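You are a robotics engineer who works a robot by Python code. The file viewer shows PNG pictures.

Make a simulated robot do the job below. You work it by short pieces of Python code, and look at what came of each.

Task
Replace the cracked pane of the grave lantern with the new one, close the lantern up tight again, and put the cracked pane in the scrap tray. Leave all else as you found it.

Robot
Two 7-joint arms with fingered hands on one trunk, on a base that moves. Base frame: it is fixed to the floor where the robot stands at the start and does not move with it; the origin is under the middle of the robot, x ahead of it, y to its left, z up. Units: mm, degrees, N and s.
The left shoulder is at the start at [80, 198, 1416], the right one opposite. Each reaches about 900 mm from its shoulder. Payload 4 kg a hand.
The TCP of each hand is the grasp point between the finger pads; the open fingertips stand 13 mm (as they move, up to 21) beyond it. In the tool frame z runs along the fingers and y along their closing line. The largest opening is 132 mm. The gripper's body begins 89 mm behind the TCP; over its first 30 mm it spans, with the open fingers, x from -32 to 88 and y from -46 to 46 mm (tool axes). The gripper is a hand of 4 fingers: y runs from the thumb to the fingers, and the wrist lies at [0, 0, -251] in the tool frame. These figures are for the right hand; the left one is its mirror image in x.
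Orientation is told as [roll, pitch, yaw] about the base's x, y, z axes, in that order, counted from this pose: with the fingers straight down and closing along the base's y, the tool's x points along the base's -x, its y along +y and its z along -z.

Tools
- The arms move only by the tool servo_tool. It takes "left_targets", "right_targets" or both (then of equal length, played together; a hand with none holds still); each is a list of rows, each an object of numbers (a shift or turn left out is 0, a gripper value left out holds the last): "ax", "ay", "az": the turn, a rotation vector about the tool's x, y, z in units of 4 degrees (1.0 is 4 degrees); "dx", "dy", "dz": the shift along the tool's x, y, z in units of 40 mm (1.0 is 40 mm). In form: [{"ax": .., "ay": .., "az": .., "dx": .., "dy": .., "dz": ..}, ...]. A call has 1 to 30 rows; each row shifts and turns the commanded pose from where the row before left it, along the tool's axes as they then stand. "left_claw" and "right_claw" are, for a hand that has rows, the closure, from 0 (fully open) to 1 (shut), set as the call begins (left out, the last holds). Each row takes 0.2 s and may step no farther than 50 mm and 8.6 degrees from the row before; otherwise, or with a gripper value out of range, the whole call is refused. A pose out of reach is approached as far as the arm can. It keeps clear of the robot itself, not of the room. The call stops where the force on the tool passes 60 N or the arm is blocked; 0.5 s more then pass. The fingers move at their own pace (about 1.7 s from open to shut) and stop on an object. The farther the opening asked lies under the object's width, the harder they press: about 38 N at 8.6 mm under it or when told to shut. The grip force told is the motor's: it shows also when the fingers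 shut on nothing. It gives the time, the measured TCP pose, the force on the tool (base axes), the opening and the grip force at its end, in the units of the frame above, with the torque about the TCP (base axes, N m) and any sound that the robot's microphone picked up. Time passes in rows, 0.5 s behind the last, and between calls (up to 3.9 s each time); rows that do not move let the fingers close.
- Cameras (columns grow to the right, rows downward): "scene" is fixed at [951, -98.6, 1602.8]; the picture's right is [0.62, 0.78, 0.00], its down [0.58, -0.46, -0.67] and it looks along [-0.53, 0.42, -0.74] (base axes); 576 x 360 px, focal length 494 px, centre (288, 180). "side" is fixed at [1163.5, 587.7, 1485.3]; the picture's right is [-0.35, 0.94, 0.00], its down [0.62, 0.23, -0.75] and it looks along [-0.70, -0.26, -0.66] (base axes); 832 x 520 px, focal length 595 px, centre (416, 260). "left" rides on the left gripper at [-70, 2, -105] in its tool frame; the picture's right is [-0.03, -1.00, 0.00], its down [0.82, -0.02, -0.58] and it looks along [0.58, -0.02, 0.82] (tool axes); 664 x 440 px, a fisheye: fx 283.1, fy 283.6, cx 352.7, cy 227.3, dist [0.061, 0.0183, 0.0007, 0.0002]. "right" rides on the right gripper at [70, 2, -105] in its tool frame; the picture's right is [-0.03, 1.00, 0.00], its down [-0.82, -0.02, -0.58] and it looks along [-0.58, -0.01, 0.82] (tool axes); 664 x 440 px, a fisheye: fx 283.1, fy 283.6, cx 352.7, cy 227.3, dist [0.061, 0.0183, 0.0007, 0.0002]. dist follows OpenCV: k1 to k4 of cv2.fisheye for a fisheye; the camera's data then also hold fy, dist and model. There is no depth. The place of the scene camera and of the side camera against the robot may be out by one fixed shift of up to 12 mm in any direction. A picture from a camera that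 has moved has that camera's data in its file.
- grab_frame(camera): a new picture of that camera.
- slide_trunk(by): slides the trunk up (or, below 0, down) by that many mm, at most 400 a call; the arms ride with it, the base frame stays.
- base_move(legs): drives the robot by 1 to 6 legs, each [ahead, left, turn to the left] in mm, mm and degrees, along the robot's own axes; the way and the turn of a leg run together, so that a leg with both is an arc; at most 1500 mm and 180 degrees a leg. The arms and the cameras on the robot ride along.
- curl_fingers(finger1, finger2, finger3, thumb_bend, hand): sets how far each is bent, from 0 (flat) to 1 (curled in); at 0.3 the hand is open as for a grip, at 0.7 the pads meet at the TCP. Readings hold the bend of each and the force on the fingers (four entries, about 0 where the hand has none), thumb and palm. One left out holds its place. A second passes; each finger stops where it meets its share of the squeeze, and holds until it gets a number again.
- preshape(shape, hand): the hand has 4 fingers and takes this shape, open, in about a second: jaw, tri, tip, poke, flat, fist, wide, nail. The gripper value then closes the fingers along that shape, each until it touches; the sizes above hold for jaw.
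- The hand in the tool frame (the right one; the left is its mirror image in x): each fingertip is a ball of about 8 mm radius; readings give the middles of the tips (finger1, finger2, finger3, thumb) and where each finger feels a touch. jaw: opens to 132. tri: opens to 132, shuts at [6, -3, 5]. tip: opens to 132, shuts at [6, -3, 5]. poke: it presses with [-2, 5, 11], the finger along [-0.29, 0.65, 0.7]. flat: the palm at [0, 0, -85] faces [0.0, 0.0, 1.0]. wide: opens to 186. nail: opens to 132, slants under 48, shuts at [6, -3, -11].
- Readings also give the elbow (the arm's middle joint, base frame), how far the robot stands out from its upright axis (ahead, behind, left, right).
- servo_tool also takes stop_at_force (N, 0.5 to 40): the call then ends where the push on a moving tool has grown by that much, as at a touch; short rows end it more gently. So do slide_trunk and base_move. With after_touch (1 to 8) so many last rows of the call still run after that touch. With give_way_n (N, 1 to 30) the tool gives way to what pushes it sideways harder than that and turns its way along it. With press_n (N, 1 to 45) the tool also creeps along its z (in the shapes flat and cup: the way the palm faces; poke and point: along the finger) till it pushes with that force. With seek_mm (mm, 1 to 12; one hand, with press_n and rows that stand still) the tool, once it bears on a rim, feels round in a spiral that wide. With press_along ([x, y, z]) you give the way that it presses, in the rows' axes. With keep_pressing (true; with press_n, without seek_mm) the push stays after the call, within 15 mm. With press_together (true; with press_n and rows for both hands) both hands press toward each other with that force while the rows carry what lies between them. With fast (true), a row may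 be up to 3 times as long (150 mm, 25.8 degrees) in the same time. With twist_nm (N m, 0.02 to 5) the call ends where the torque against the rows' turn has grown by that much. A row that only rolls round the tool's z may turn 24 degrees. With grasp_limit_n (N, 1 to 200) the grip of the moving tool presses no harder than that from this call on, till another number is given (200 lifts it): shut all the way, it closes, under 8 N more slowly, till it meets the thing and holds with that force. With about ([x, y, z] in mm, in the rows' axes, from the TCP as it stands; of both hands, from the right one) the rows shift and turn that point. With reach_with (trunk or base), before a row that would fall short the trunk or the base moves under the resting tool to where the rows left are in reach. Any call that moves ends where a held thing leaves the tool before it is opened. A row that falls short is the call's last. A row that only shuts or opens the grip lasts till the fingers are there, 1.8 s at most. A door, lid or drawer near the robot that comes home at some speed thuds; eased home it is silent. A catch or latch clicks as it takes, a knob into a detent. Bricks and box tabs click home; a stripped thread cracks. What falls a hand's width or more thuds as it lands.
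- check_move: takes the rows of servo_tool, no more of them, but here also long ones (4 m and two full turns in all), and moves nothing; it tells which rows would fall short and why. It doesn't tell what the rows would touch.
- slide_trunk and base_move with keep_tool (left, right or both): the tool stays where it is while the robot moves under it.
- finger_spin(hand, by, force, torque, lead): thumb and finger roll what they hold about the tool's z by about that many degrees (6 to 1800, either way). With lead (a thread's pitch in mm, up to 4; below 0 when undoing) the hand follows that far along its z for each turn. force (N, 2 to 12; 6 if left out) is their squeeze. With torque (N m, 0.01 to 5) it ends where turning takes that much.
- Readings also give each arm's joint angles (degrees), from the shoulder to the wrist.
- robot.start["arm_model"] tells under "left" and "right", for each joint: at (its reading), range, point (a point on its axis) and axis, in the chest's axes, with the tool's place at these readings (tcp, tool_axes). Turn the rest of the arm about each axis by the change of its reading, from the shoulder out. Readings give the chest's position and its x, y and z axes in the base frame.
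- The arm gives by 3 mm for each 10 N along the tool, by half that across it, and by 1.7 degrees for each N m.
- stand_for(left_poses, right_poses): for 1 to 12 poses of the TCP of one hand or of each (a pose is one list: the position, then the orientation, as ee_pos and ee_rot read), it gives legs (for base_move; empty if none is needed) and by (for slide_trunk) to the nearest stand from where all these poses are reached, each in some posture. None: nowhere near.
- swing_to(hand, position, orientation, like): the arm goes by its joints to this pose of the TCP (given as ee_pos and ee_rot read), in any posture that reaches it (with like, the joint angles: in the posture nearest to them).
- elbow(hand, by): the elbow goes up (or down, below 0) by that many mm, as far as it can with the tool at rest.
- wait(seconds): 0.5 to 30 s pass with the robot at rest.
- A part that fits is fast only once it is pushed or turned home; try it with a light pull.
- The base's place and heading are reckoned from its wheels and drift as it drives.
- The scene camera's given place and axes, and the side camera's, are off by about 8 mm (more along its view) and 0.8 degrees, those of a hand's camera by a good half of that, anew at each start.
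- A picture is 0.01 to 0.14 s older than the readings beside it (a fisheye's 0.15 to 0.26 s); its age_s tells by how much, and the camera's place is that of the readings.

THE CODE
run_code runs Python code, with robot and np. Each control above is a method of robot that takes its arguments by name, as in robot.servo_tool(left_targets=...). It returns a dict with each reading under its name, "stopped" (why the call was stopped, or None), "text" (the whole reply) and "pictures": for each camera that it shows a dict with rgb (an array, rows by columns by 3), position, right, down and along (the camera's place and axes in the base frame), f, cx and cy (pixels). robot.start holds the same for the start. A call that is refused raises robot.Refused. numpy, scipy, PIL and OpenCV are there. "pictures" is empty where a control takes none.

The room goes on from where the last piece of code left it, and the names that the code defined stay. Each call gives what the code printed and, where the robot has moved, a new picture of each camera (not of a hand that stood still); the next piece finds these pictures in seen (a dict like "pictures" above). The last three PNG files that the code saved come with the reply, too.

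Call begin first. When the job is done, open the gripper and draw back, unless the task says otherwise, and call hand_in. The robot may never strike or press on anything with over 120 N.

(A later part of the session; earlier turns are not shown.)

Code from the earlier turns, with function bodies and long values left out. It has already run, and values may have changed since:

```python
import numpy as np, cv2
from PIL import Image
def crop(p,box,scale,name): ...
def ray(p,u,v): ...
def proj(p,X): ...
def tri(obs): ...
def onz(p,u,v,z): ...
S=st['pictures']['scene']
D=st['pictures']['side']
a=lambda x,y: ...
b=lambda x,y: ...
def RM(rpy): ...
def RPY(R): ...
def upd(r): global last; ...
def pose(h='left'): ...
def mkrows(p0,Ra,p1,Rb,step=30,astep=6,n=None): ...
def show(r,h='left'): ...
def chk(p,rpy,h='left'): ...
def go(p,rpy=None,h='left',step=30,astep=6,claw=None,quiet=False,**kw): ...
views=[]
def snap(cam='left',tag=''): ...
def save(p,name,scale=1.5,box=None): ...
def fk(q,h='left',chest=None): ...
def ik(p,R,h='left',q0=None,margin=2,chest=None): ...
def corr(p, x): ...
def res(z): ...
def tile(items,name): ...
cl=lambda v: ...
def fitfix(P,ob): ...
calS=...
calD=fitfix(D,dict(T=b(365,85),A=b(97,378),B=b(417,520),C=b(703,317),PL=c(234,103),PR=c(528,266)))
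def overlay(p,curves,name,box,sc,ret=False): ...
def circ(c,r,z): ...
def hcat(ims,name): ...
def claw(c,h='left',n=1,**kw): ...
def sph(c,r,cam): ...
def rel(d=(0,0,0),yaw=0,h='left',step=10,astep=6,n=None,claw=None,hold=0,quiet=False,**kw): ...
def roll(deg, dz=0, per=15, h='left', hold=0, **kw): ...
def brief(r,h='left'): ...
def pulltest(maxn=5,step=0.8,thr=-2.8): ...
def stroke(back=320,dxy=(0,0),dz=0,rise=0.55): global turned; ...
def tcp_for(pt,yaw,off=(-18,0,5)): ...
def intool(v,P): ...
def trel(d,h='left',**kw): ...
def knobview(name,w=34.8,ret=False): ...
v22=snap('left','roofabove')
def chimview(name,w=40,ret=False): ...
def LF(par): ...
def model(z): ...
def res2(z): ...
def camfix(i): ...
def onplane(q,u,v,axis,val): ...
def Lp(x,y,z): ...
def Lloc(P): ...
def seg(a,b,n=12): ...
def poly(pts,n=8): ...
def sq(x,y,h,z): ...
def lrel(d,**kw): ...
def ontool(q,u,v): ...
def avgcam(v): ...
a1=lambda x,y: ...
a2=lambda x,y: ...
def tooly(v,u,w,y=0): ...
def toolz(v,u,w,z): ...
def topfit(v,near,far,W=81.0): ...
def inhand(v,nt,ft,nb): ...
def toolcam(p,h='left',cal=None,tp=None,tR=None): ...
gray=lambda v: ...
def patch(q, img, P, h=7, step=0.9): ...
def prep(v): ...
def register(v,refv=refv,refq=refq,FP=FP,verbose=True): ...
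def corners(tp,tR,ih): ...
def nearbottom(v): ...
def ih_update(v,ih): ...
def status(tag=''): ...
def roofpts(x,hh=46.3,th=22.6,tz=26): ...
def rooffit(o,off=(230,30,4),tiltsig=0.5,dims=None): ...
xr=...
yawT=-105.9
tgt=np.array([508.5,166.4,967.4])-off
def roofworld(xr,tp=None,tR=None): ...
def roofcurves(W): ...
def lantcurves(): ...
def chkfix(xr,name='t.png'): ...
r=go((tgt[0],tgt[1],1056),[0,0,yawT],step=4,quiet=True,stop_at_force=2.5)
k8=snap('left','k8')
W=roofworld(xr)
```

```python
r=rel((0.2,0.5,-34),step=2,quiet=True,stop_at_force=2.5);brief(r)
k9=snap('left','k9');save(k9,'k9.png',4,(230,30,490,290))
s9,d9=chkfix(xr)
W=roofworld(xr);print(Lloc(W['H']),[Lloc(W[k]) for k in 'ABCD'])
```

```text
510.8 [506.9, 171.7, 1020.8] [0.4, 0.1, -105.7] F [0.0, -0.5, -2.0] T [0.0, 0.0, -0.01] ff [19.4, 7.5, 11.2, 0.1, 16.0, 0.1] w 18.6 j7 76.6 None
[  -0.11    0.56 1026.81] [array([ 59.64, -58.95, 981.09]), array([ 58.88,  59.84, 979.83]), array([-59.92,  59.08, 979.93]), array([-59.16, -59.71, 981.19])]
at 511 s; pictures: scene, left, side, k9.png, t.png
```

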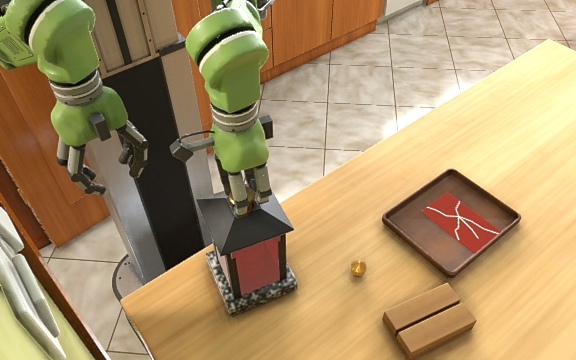

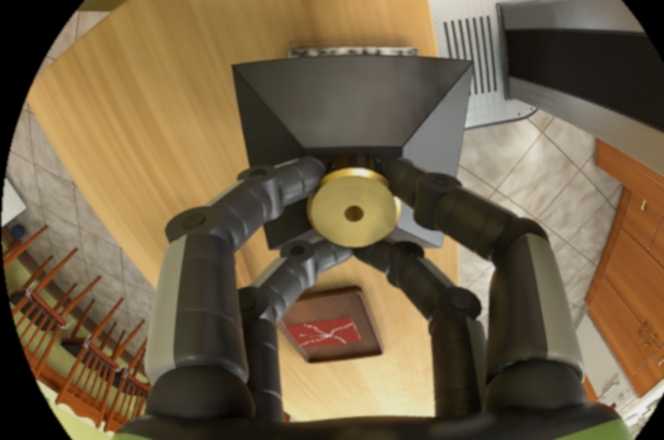

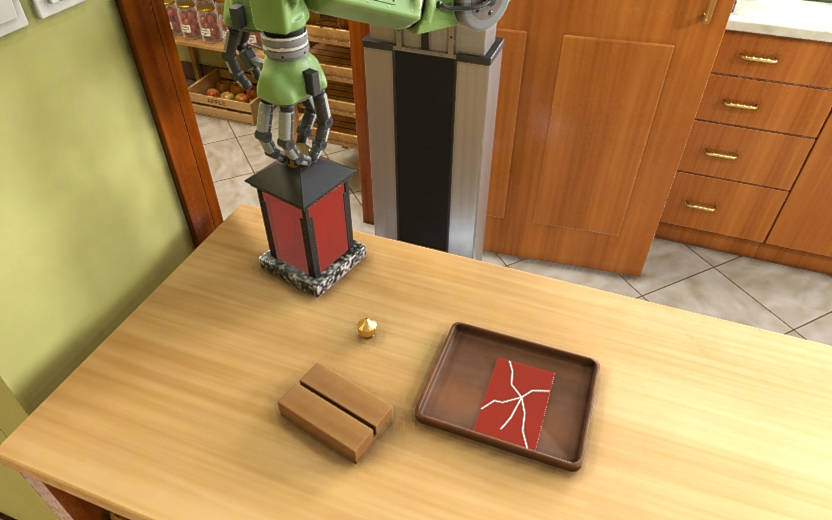

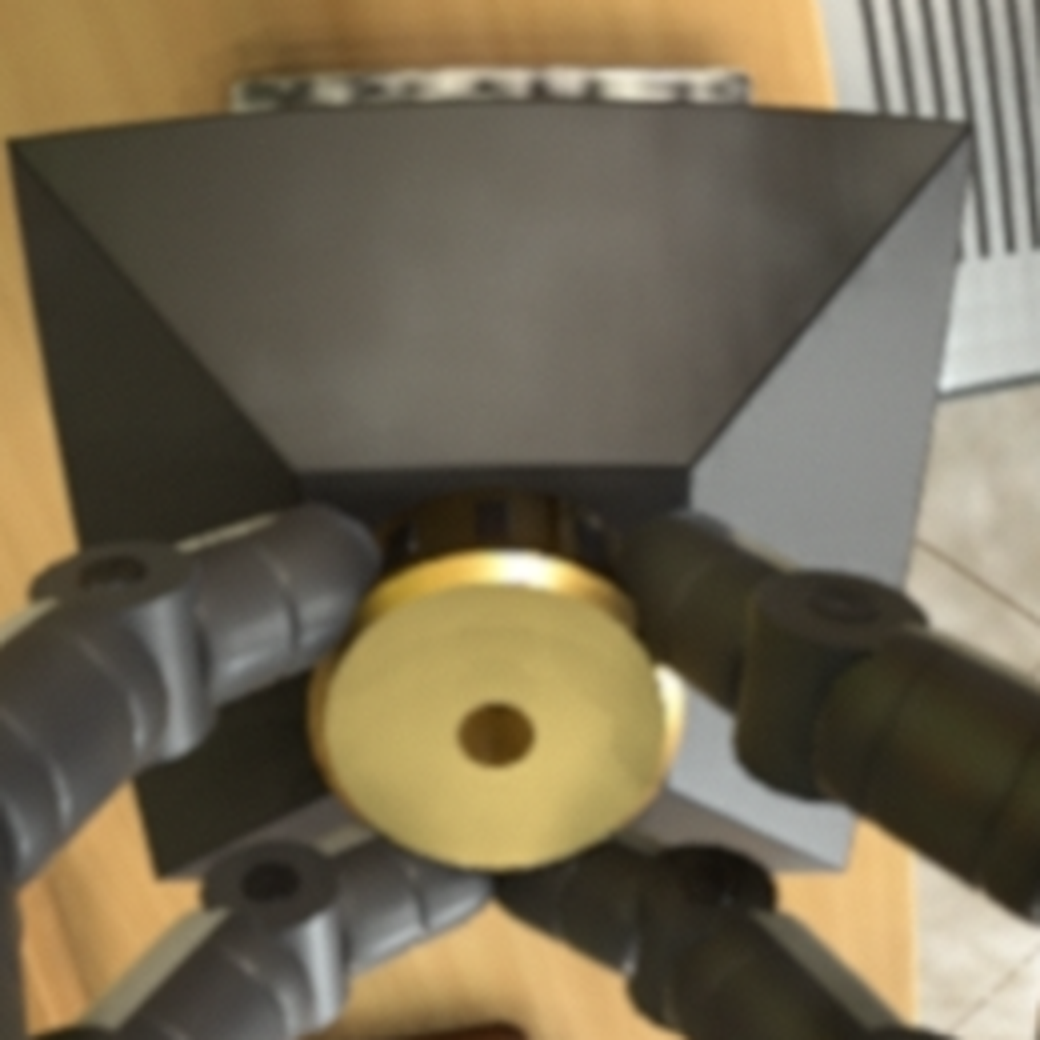

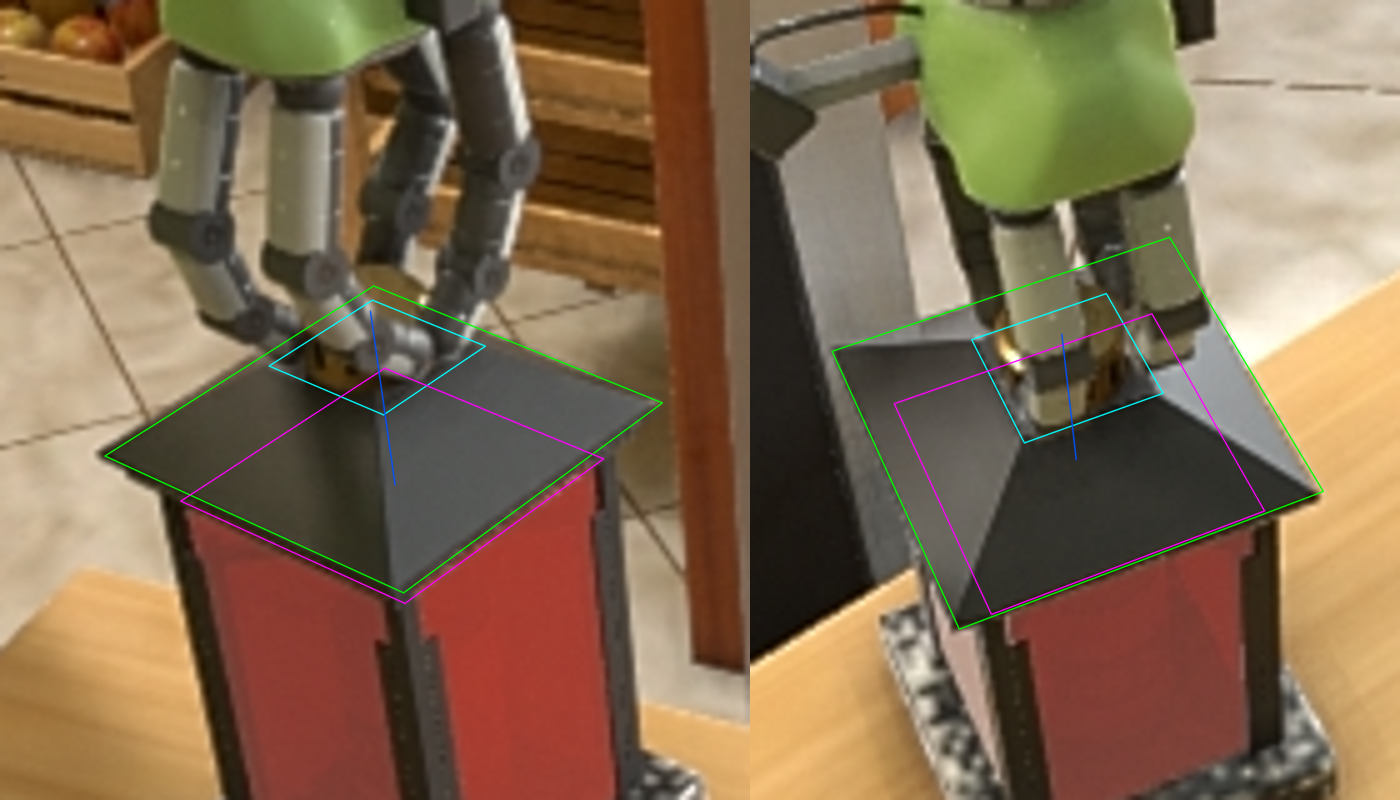

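```python
r=rel((0,0,-17),step=1,quiet=True,stop_at_force=3);brief(r)
r=upd(robot.wait(seconds=1));brief(r)
k10=snap('left','k10');save(k10,'k10.png',4,(230,30,490,290))
s10,d10=chkfix(xr)
W=roofworld(xr);print(Lloc(W['H']),[Lloc(W[k]) for k in 'ABCD'])
```

```text
514.9 [508.4, 171.2, 1008.3] [0.4, 0.2, -105.7] F [0.3, 0.2, -0.6] T [0.06, -0.02, -0.06] ff [19.5, 7.9, 12.1, 0.1, 15.8, 0.1] w 18.6 j7 74.6 stopped in row 17 (left hand): the force on the tool changed by as much as was asked; the commanded pose now lies on the row's line, as far along as the tool got
515.9 [508.4, 171.2, 1008.3] [0.4, 0.1, -105.8] F [-0.1, 0.22, -0.74] T [0.04, 0.01, -0.01] ff [19.3, 7.8, 12.1, 0.0, 16.1, 0.0] w 18.6 j7 74.6 None
[   1.46    0.42 1014.31] [array([ 61.1 , -59.19, 968.59]), array([ 60.55,  59.6 , 967.33]), array([-58.25,  59.05, 967.43]), array([-57.7 , -59.74, 968.69])]
at 516 s; pictures: scene, left, side, k10.png, t.png
```

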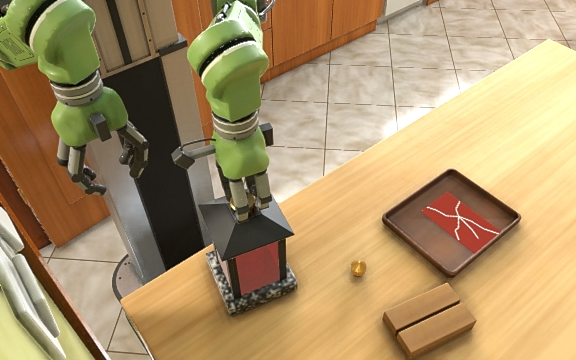

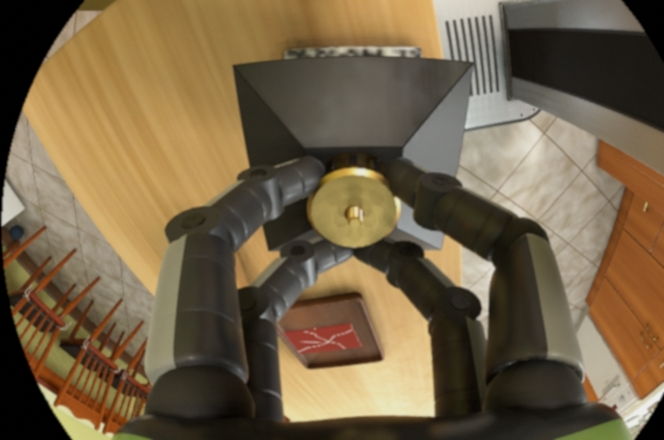

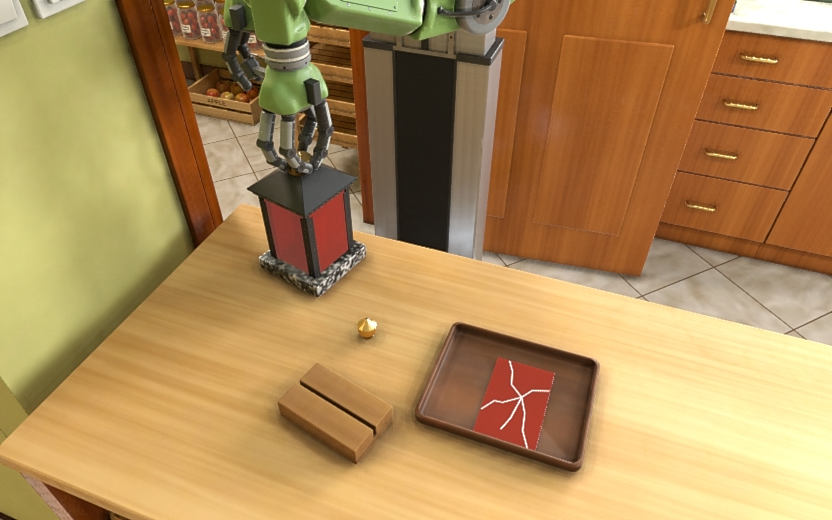

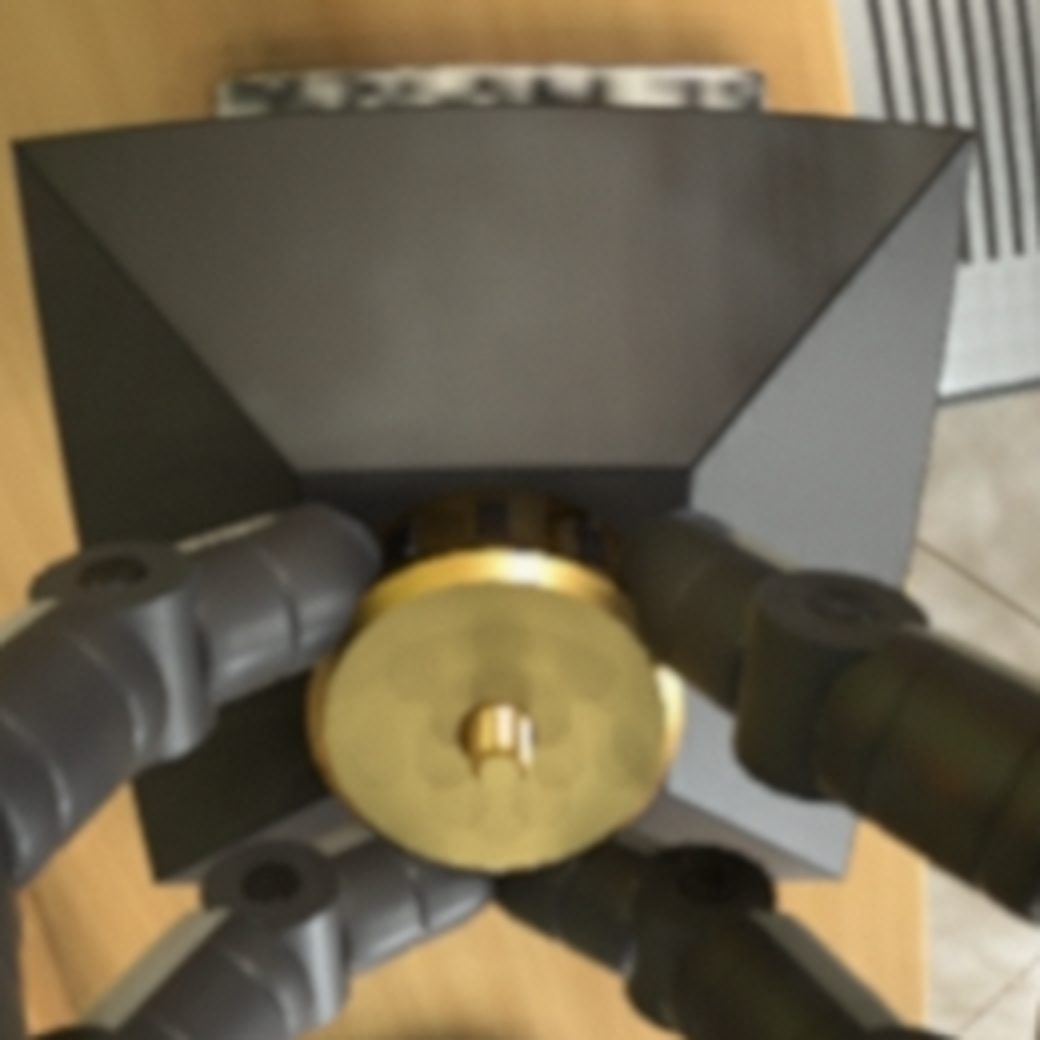

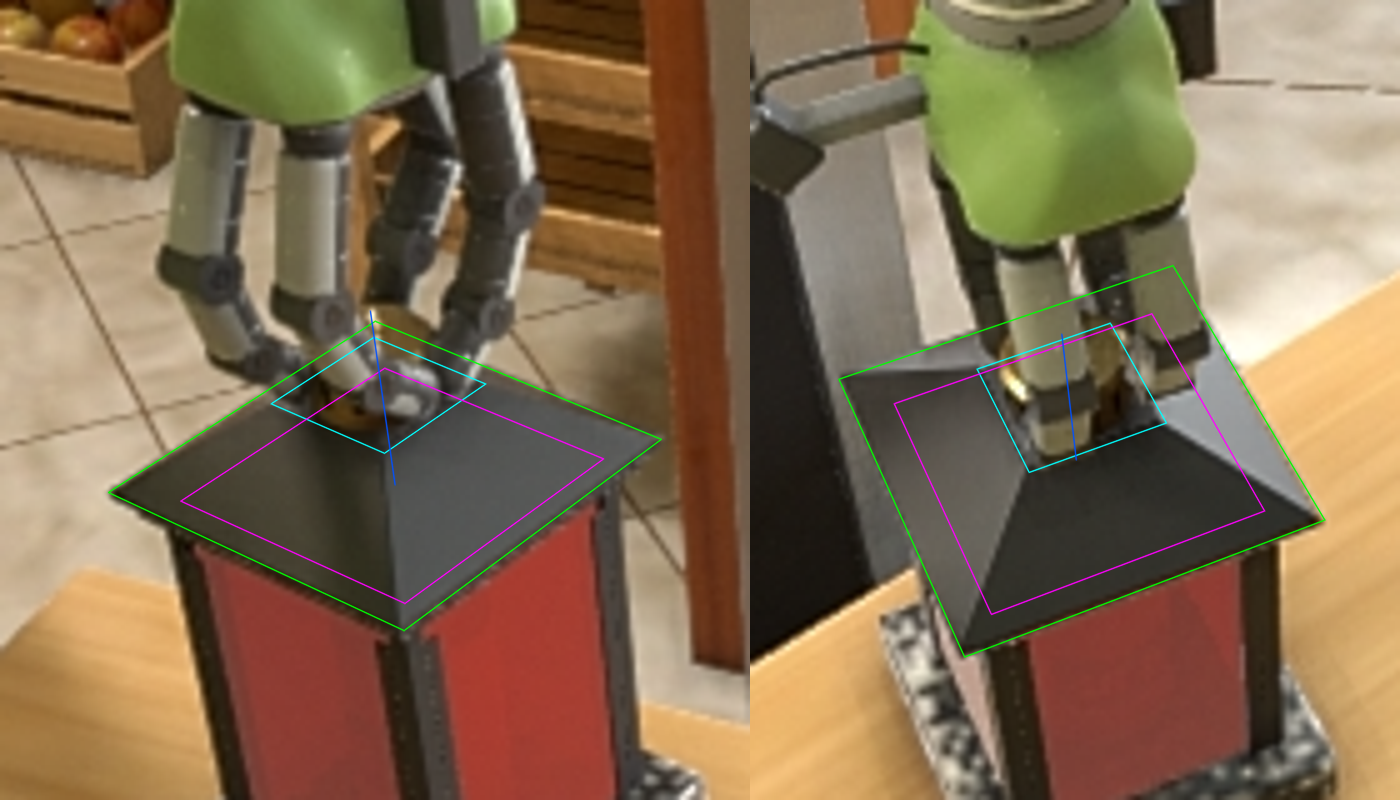

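```python
r=rel((0,0,-1),step=1,quiet=True,stop_at_force=2,hold=2);brief(r)
r=claw(1.0,n=4,grasp_limit_n=5);brief(r)
r=claw(0.5,n=1,grasp_limit_n=10);brief(r)
r=claw(0.5,n=5,grasp_limit_n=30);brief(r);print(r['left_fingertips'])
k11=snap('left','k11')
r=rel((0,0,50),step=6,quiet=True,stop_at_force=3);brief(r)
k12=snap('left','k12');s12=snap('side');d12=snap('scene')
tile([(D,(235,120,375,300),5),(s12,(235,120,375,300),5)],'t.png')
tile([(S,(185,160,315,320),5),(d12,(185,160,315,320),5)],'t2.png')
tile([(v22,(230,30,490,290),3),(k12,(230,30,490,290),3)],'t3.png')
```

```text
516.6 [508.4, 171.0, 1008.0] [0.4, 0.1, -105.8] F [0.29, -0.92, 0.44] T [0.06, 0.0, -0.01] ff [19.3, 8.0, 12.1, 0.0, 15.9, 0.1] w 18.6 j7 74.5 None
517.9 [508.5, 171.0, 1008.0] [0.4, 0.0, -105.8] F [0.29, -0.37, 1.38] T [0.0, -0.01, 0.01] ff [8.4, 1.6, 6.9, 0.1, 5.6, 0.0] w 20.4 j7 74.4 None
519.3 [507.8, 171.0, 1004.5] [0.4, 0.0, -105.8] F [0.18, 0.33, 0.71] T [0.04, -0.03, 0.01] ff [0.0, 0.1, 0.1, 0.0, 0.0, 0.0] w 66.4 j7 74.2 None
520.4 [507.8, 171.0, 1004.5] [0.4, 0.0, -105.8] F [0.18, -0.12, 0.09] T [0.01, -0.03, -0.03] ff [0.0, 0.0, 0.0, 0.0, 0.0, 0.0] w 65.9 j7 74.2 None
[[-17.5, 41.7, 4.7], [18.4, 39.5, 4.4], [18.1, -41.4, 4.6], [-19.1, -40.4, 5.1]]
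522.9 [508.8, 171.2, 1057.2] [0.4, 0.0, -105.8] F [-0.2, 0.2, -0.5] T [-0.01, 0.03, -0.02] ff [0.0, 0.1, 0.0, 0.0, 0.0, 0.0] w 65.9 j7 80.7 None
at 523 s; pictures: scene, left, side, t.png, t2.png, t3.png
```

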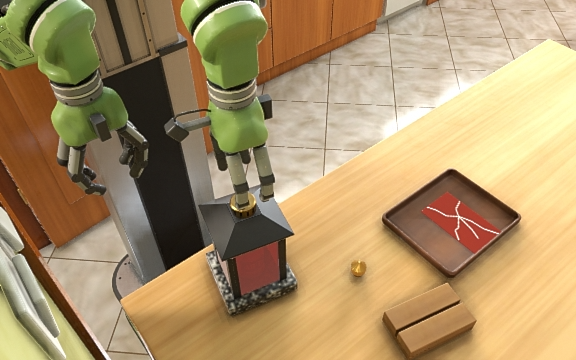

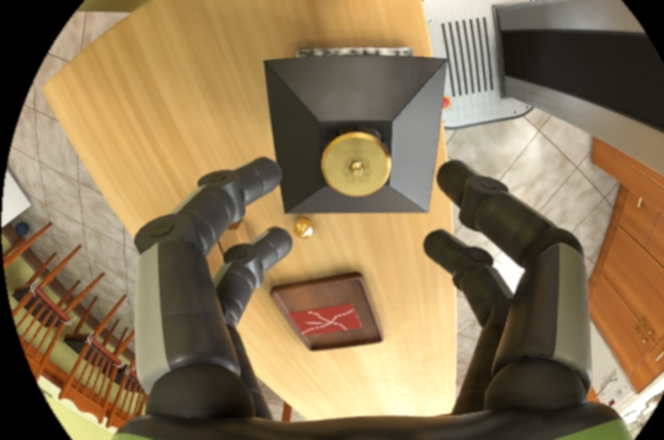

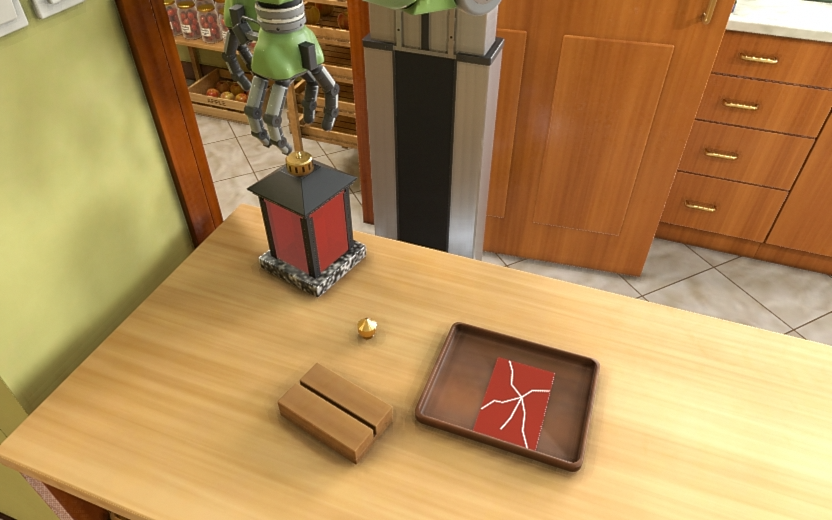

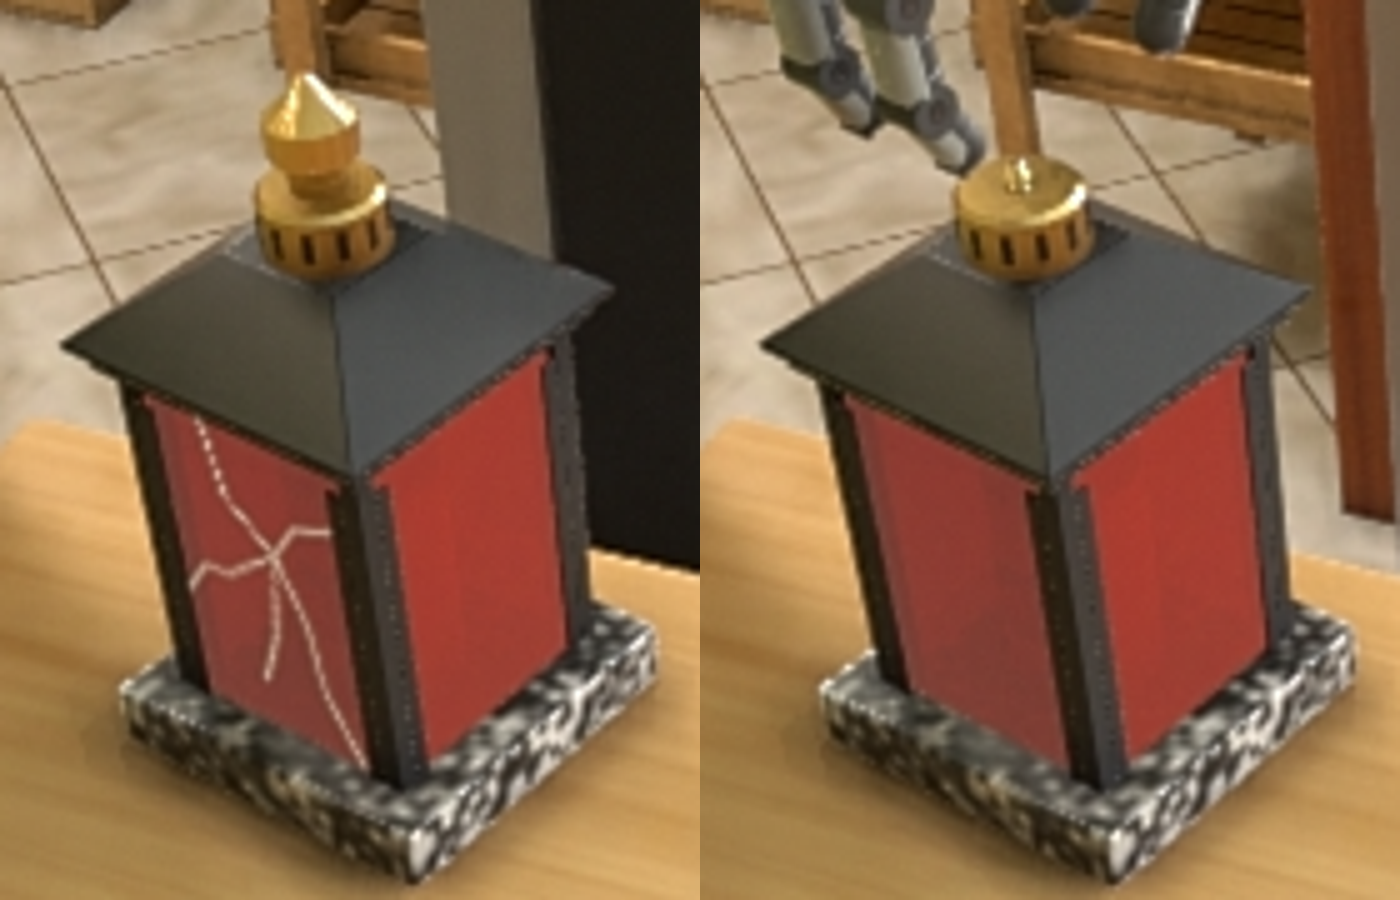

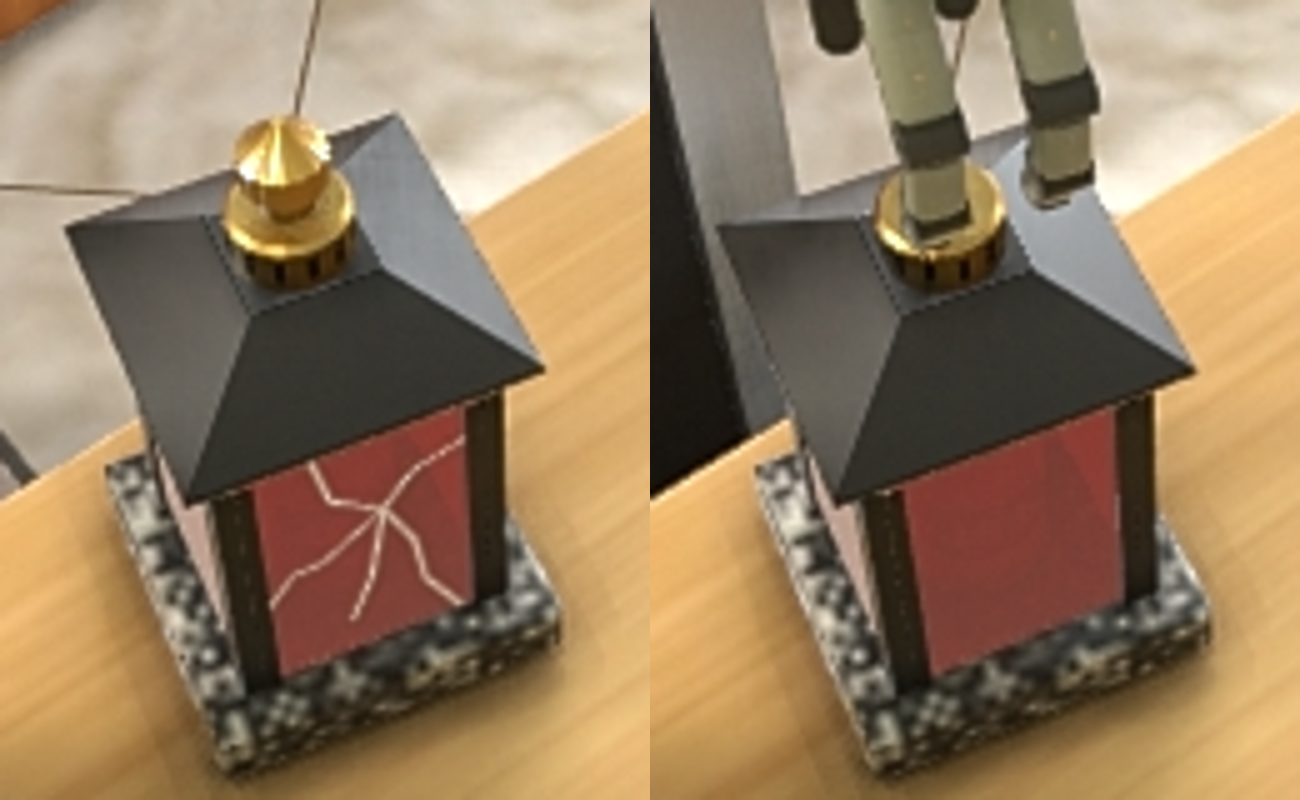

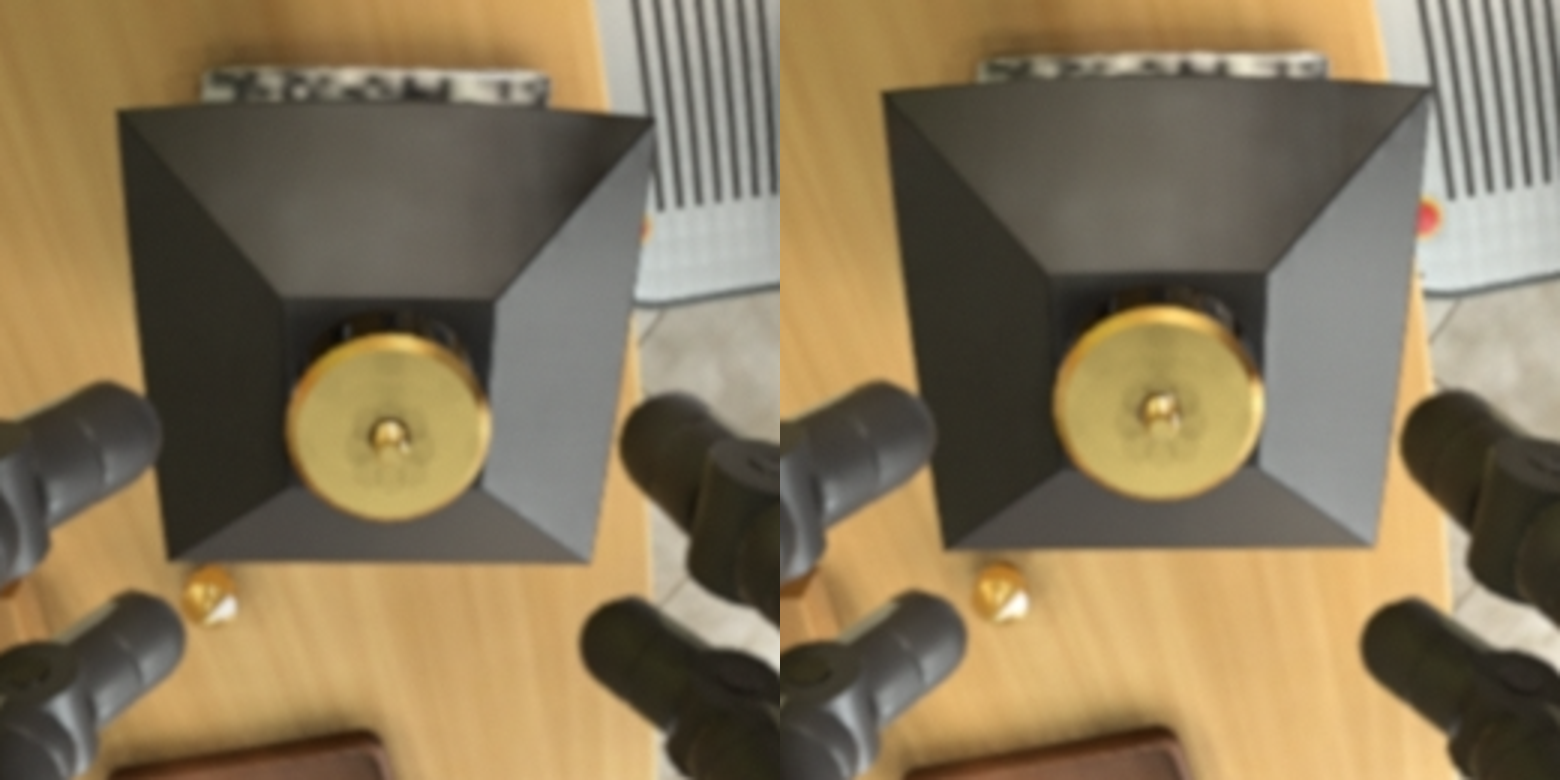

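```python
r=go((580,260,1060),[0,0,-103.9],step=20,quiet=True);brief(r)
r=go((632.5,336.5,1000),[0,0,-103.9],step=20,quiet=True,claw=0.6);brief(r)
r=go((632.5,336.5,880),[0,0,-103.9],step=15,quiet=True);brief(r)
print(r['left_fingertips'])
knobview('kv.png')
```

```text
524.5 [579.0, 260.5, 1059.1] [-0.4, -0.2, -104.0] F [-0.2, 0.4, 0.3] T [-0.01, -0.08, 0.01] ff [0.0, 0.0, 0.0, 0.0, 0.1, 0.0] w 65.9 j7 67.4 None
526.1 [634.2, 338.0, 999.7] [-0.1, 0.0, -103.6] F [-0.1, 0.1, 0.1] T [-0.01, 0.0, 0.02] ff [0.0, 0.1, 0.1, 0.1, 0.0, 0.0] w 51.2 j7 46.5 None
528.0 [633.0, 336.5, 878.9] [0.0, 0.2, -104.0] F [-0.7, -0.8, 1.1] T [-0.04, -0.01, -0.01] ff [0.1, 0.0, 0.1, 0.1, 0.0, 0.0] w 51.3 j7 31.1 None
[[-18.2, 33.4, 4.9], [18.0, 34.1, 5.6], [18.2, -34.1, 5.1], [-18.5, -33.9, 6.1]]
at 528 s; pictures: scene, left, side, kv.png
```

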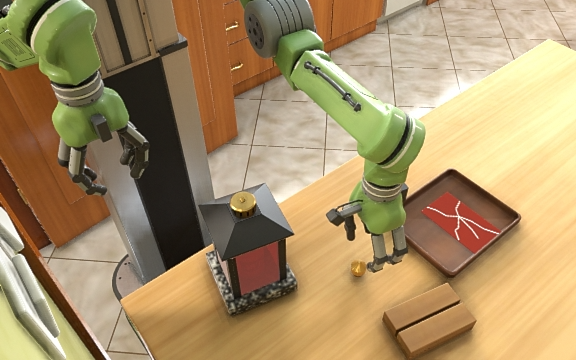

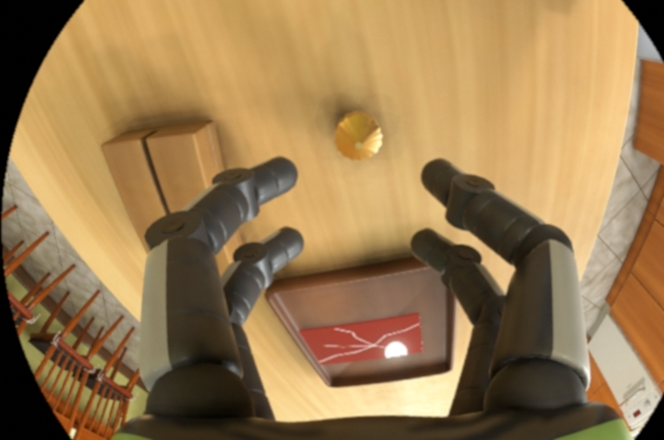

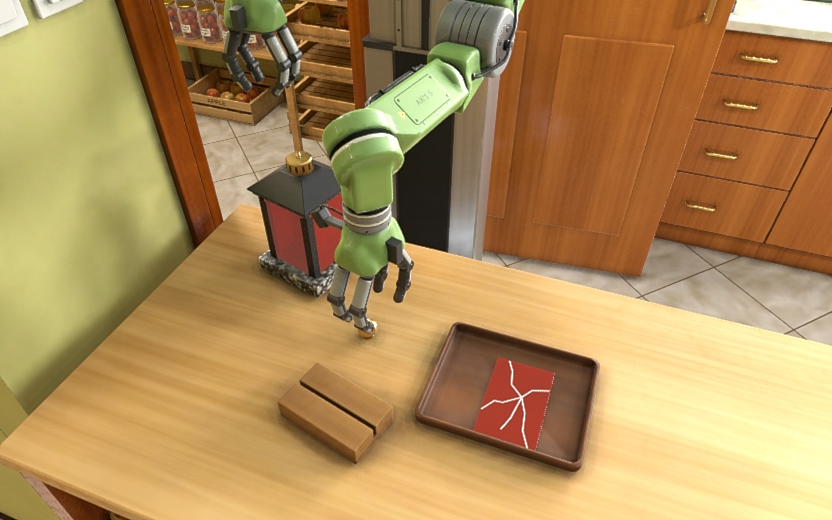

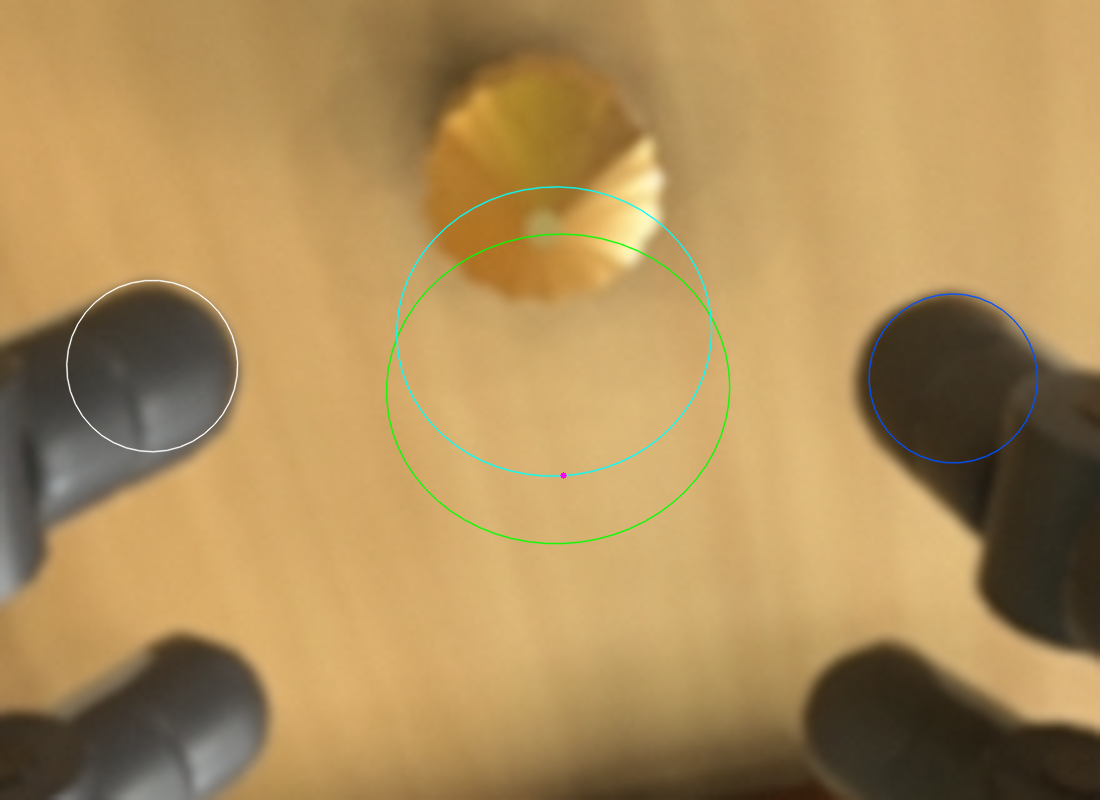

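```python
r=go((632.5,336.5,828),[0,0,-103.9],step=6,quiet=True,stop_at_force=3);brief(r)
knobview('kv.png')
print([ (i,v['tag'],np.round(v['tp'],1)) for i,v in enumerate(views) if v.get('tag')=='kv'])
```

```text
530.5 [632.6, 337.3, 827.8] [0.1, 0.2, -104.0] F [0.2, 0.4, 0.3] T [-0.01, 0.01, 0.01] ff [0.1, 0.0, 0.1, 0.1, 0.0, 0.1] w 51.3 j7 25.8 None
[(47, 'kv', array([ 511.8,  183.1, 1041.3])), (48, 'kv', array([ 512. ,  182.1, 1041.6])), (49, 'kv', array([ 513.5,  182.8, 1049. ])), (51, 'kv', array([ 513.3,  181. , 1065.1])), (54, 'kv', array([634.1, 338.1, 850.1])), (56, 'kv', array([632.1, 336.5, 827.3])), (58, 'kv', array([633.8, 335.8, 826.4])), (189, 'kv', array([633. , 336.5, 878.9])), (190, 'kv', array([632.6, 337.3, 827.8]))]
at 531 s; pictures: scene, left, side, kv.png
```

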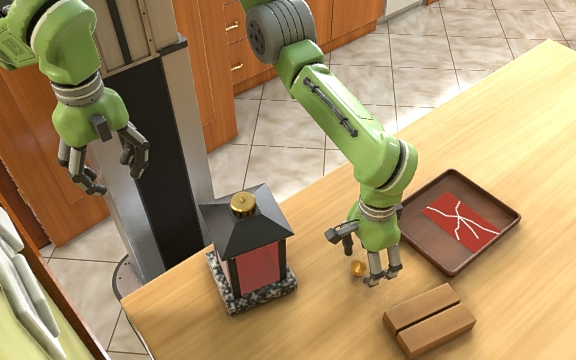

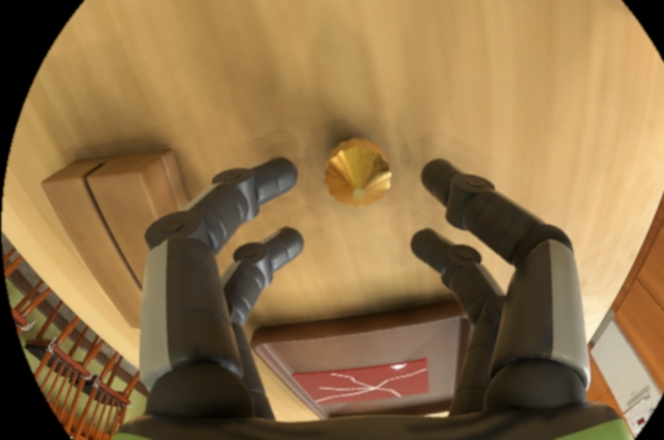

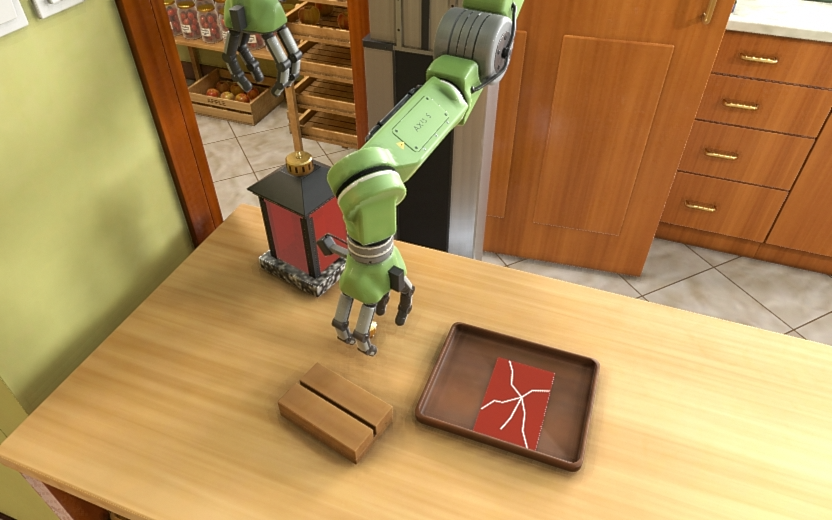

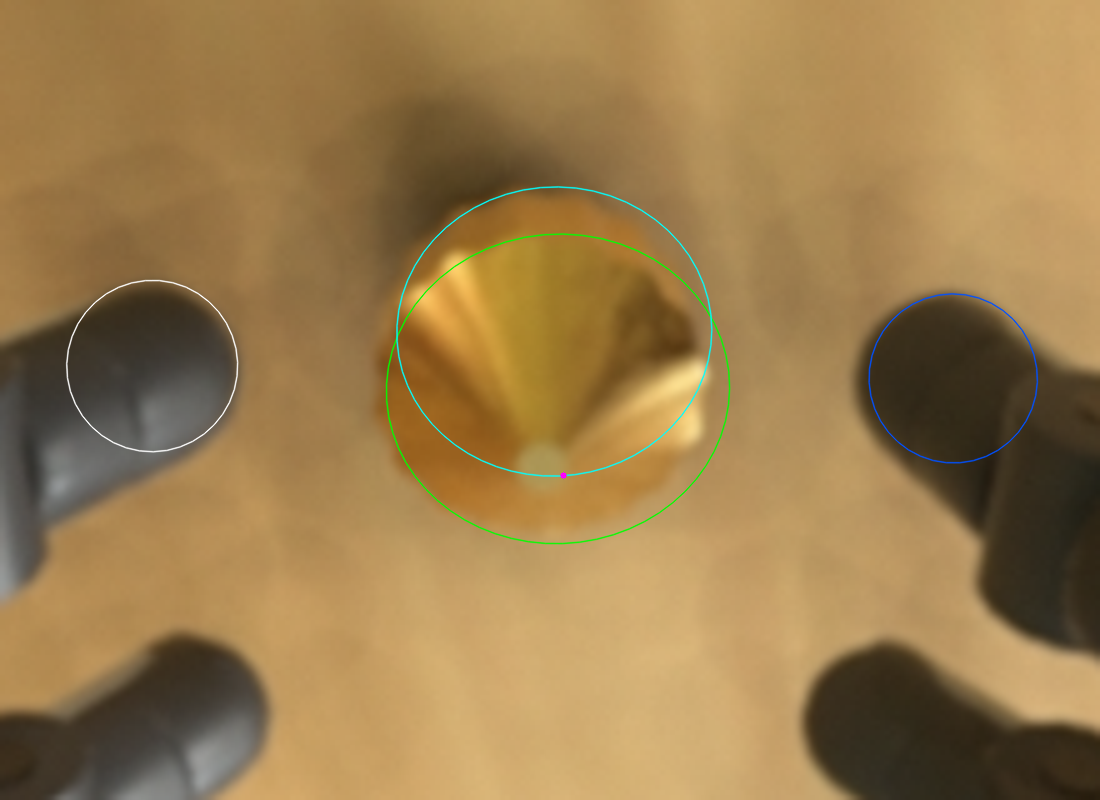

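```python
B=(280,110,440,240)
tile([(views[47],B,4),(views[48],B,4),(views[49],B,4)],'t.png')
tile([(views[56],B,4),(views[58],B,4),(views[190],B,4)],'t2.png')
```

```text
at 531 s; pictures: t.png, t2.png
```

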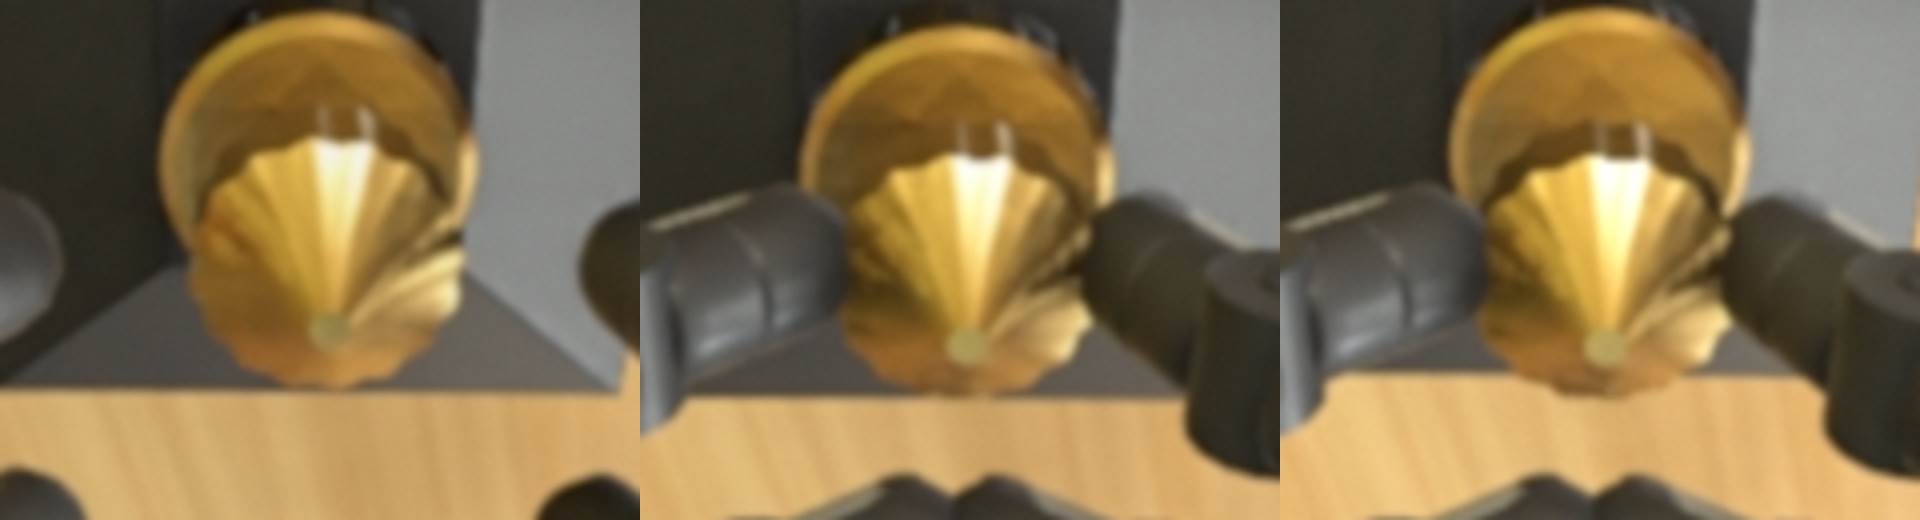

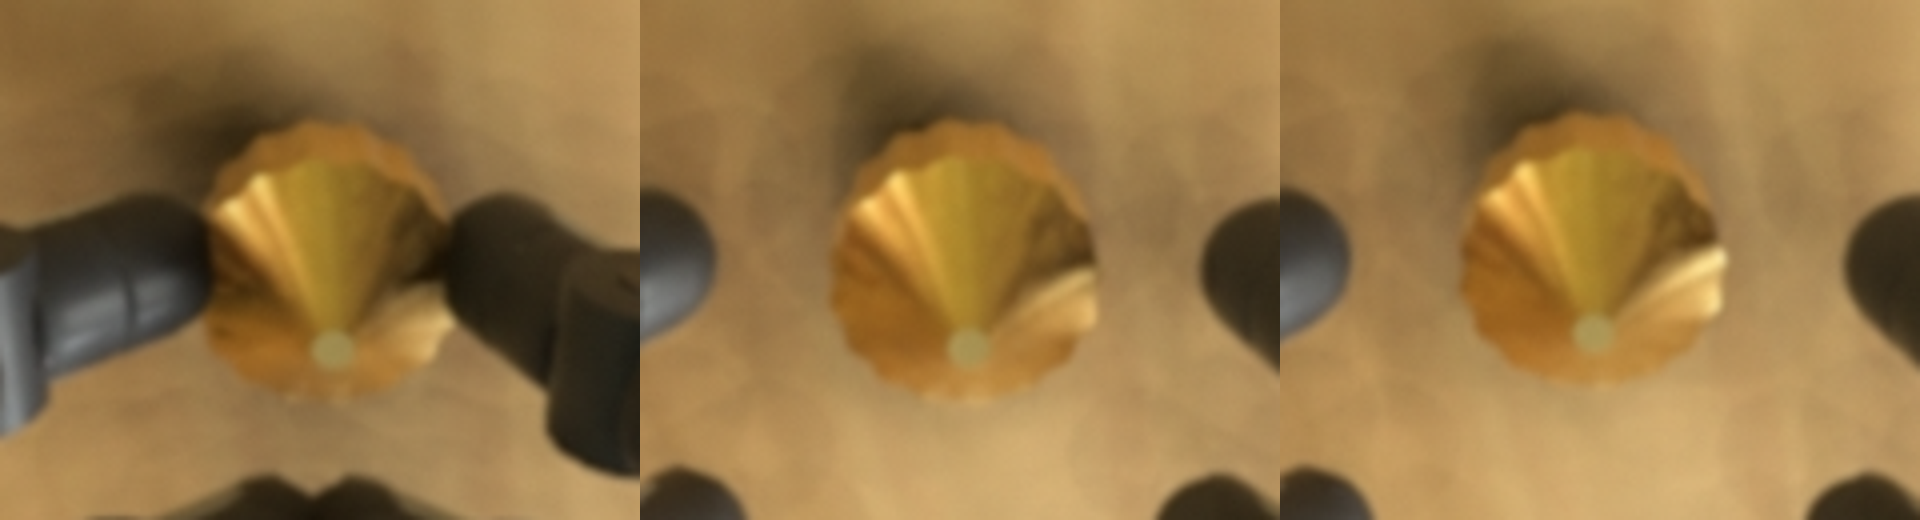

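```python
r=trel((-1.0,1.5,0.8),step=1,hold=2,quiet=True);brief(r)
knobview('kv.png')
tile([(views[56],B,4),(views[58],B,4),(views[-1],B,4)],'t2.png')
```

```text
531.4 [632.8, 336.2, 826.8] [0.1, 0.2, -104.0] F [0.29, 0.02, -0.33] T [-0.01, 0.0, 0.01] ff [0.0, 0.1, 0.1, 0.0, 0.0, 0.0] w 51.3 j7 25.7 None
at 531 s; pictures: scene, side, kv.png, t2.png
```

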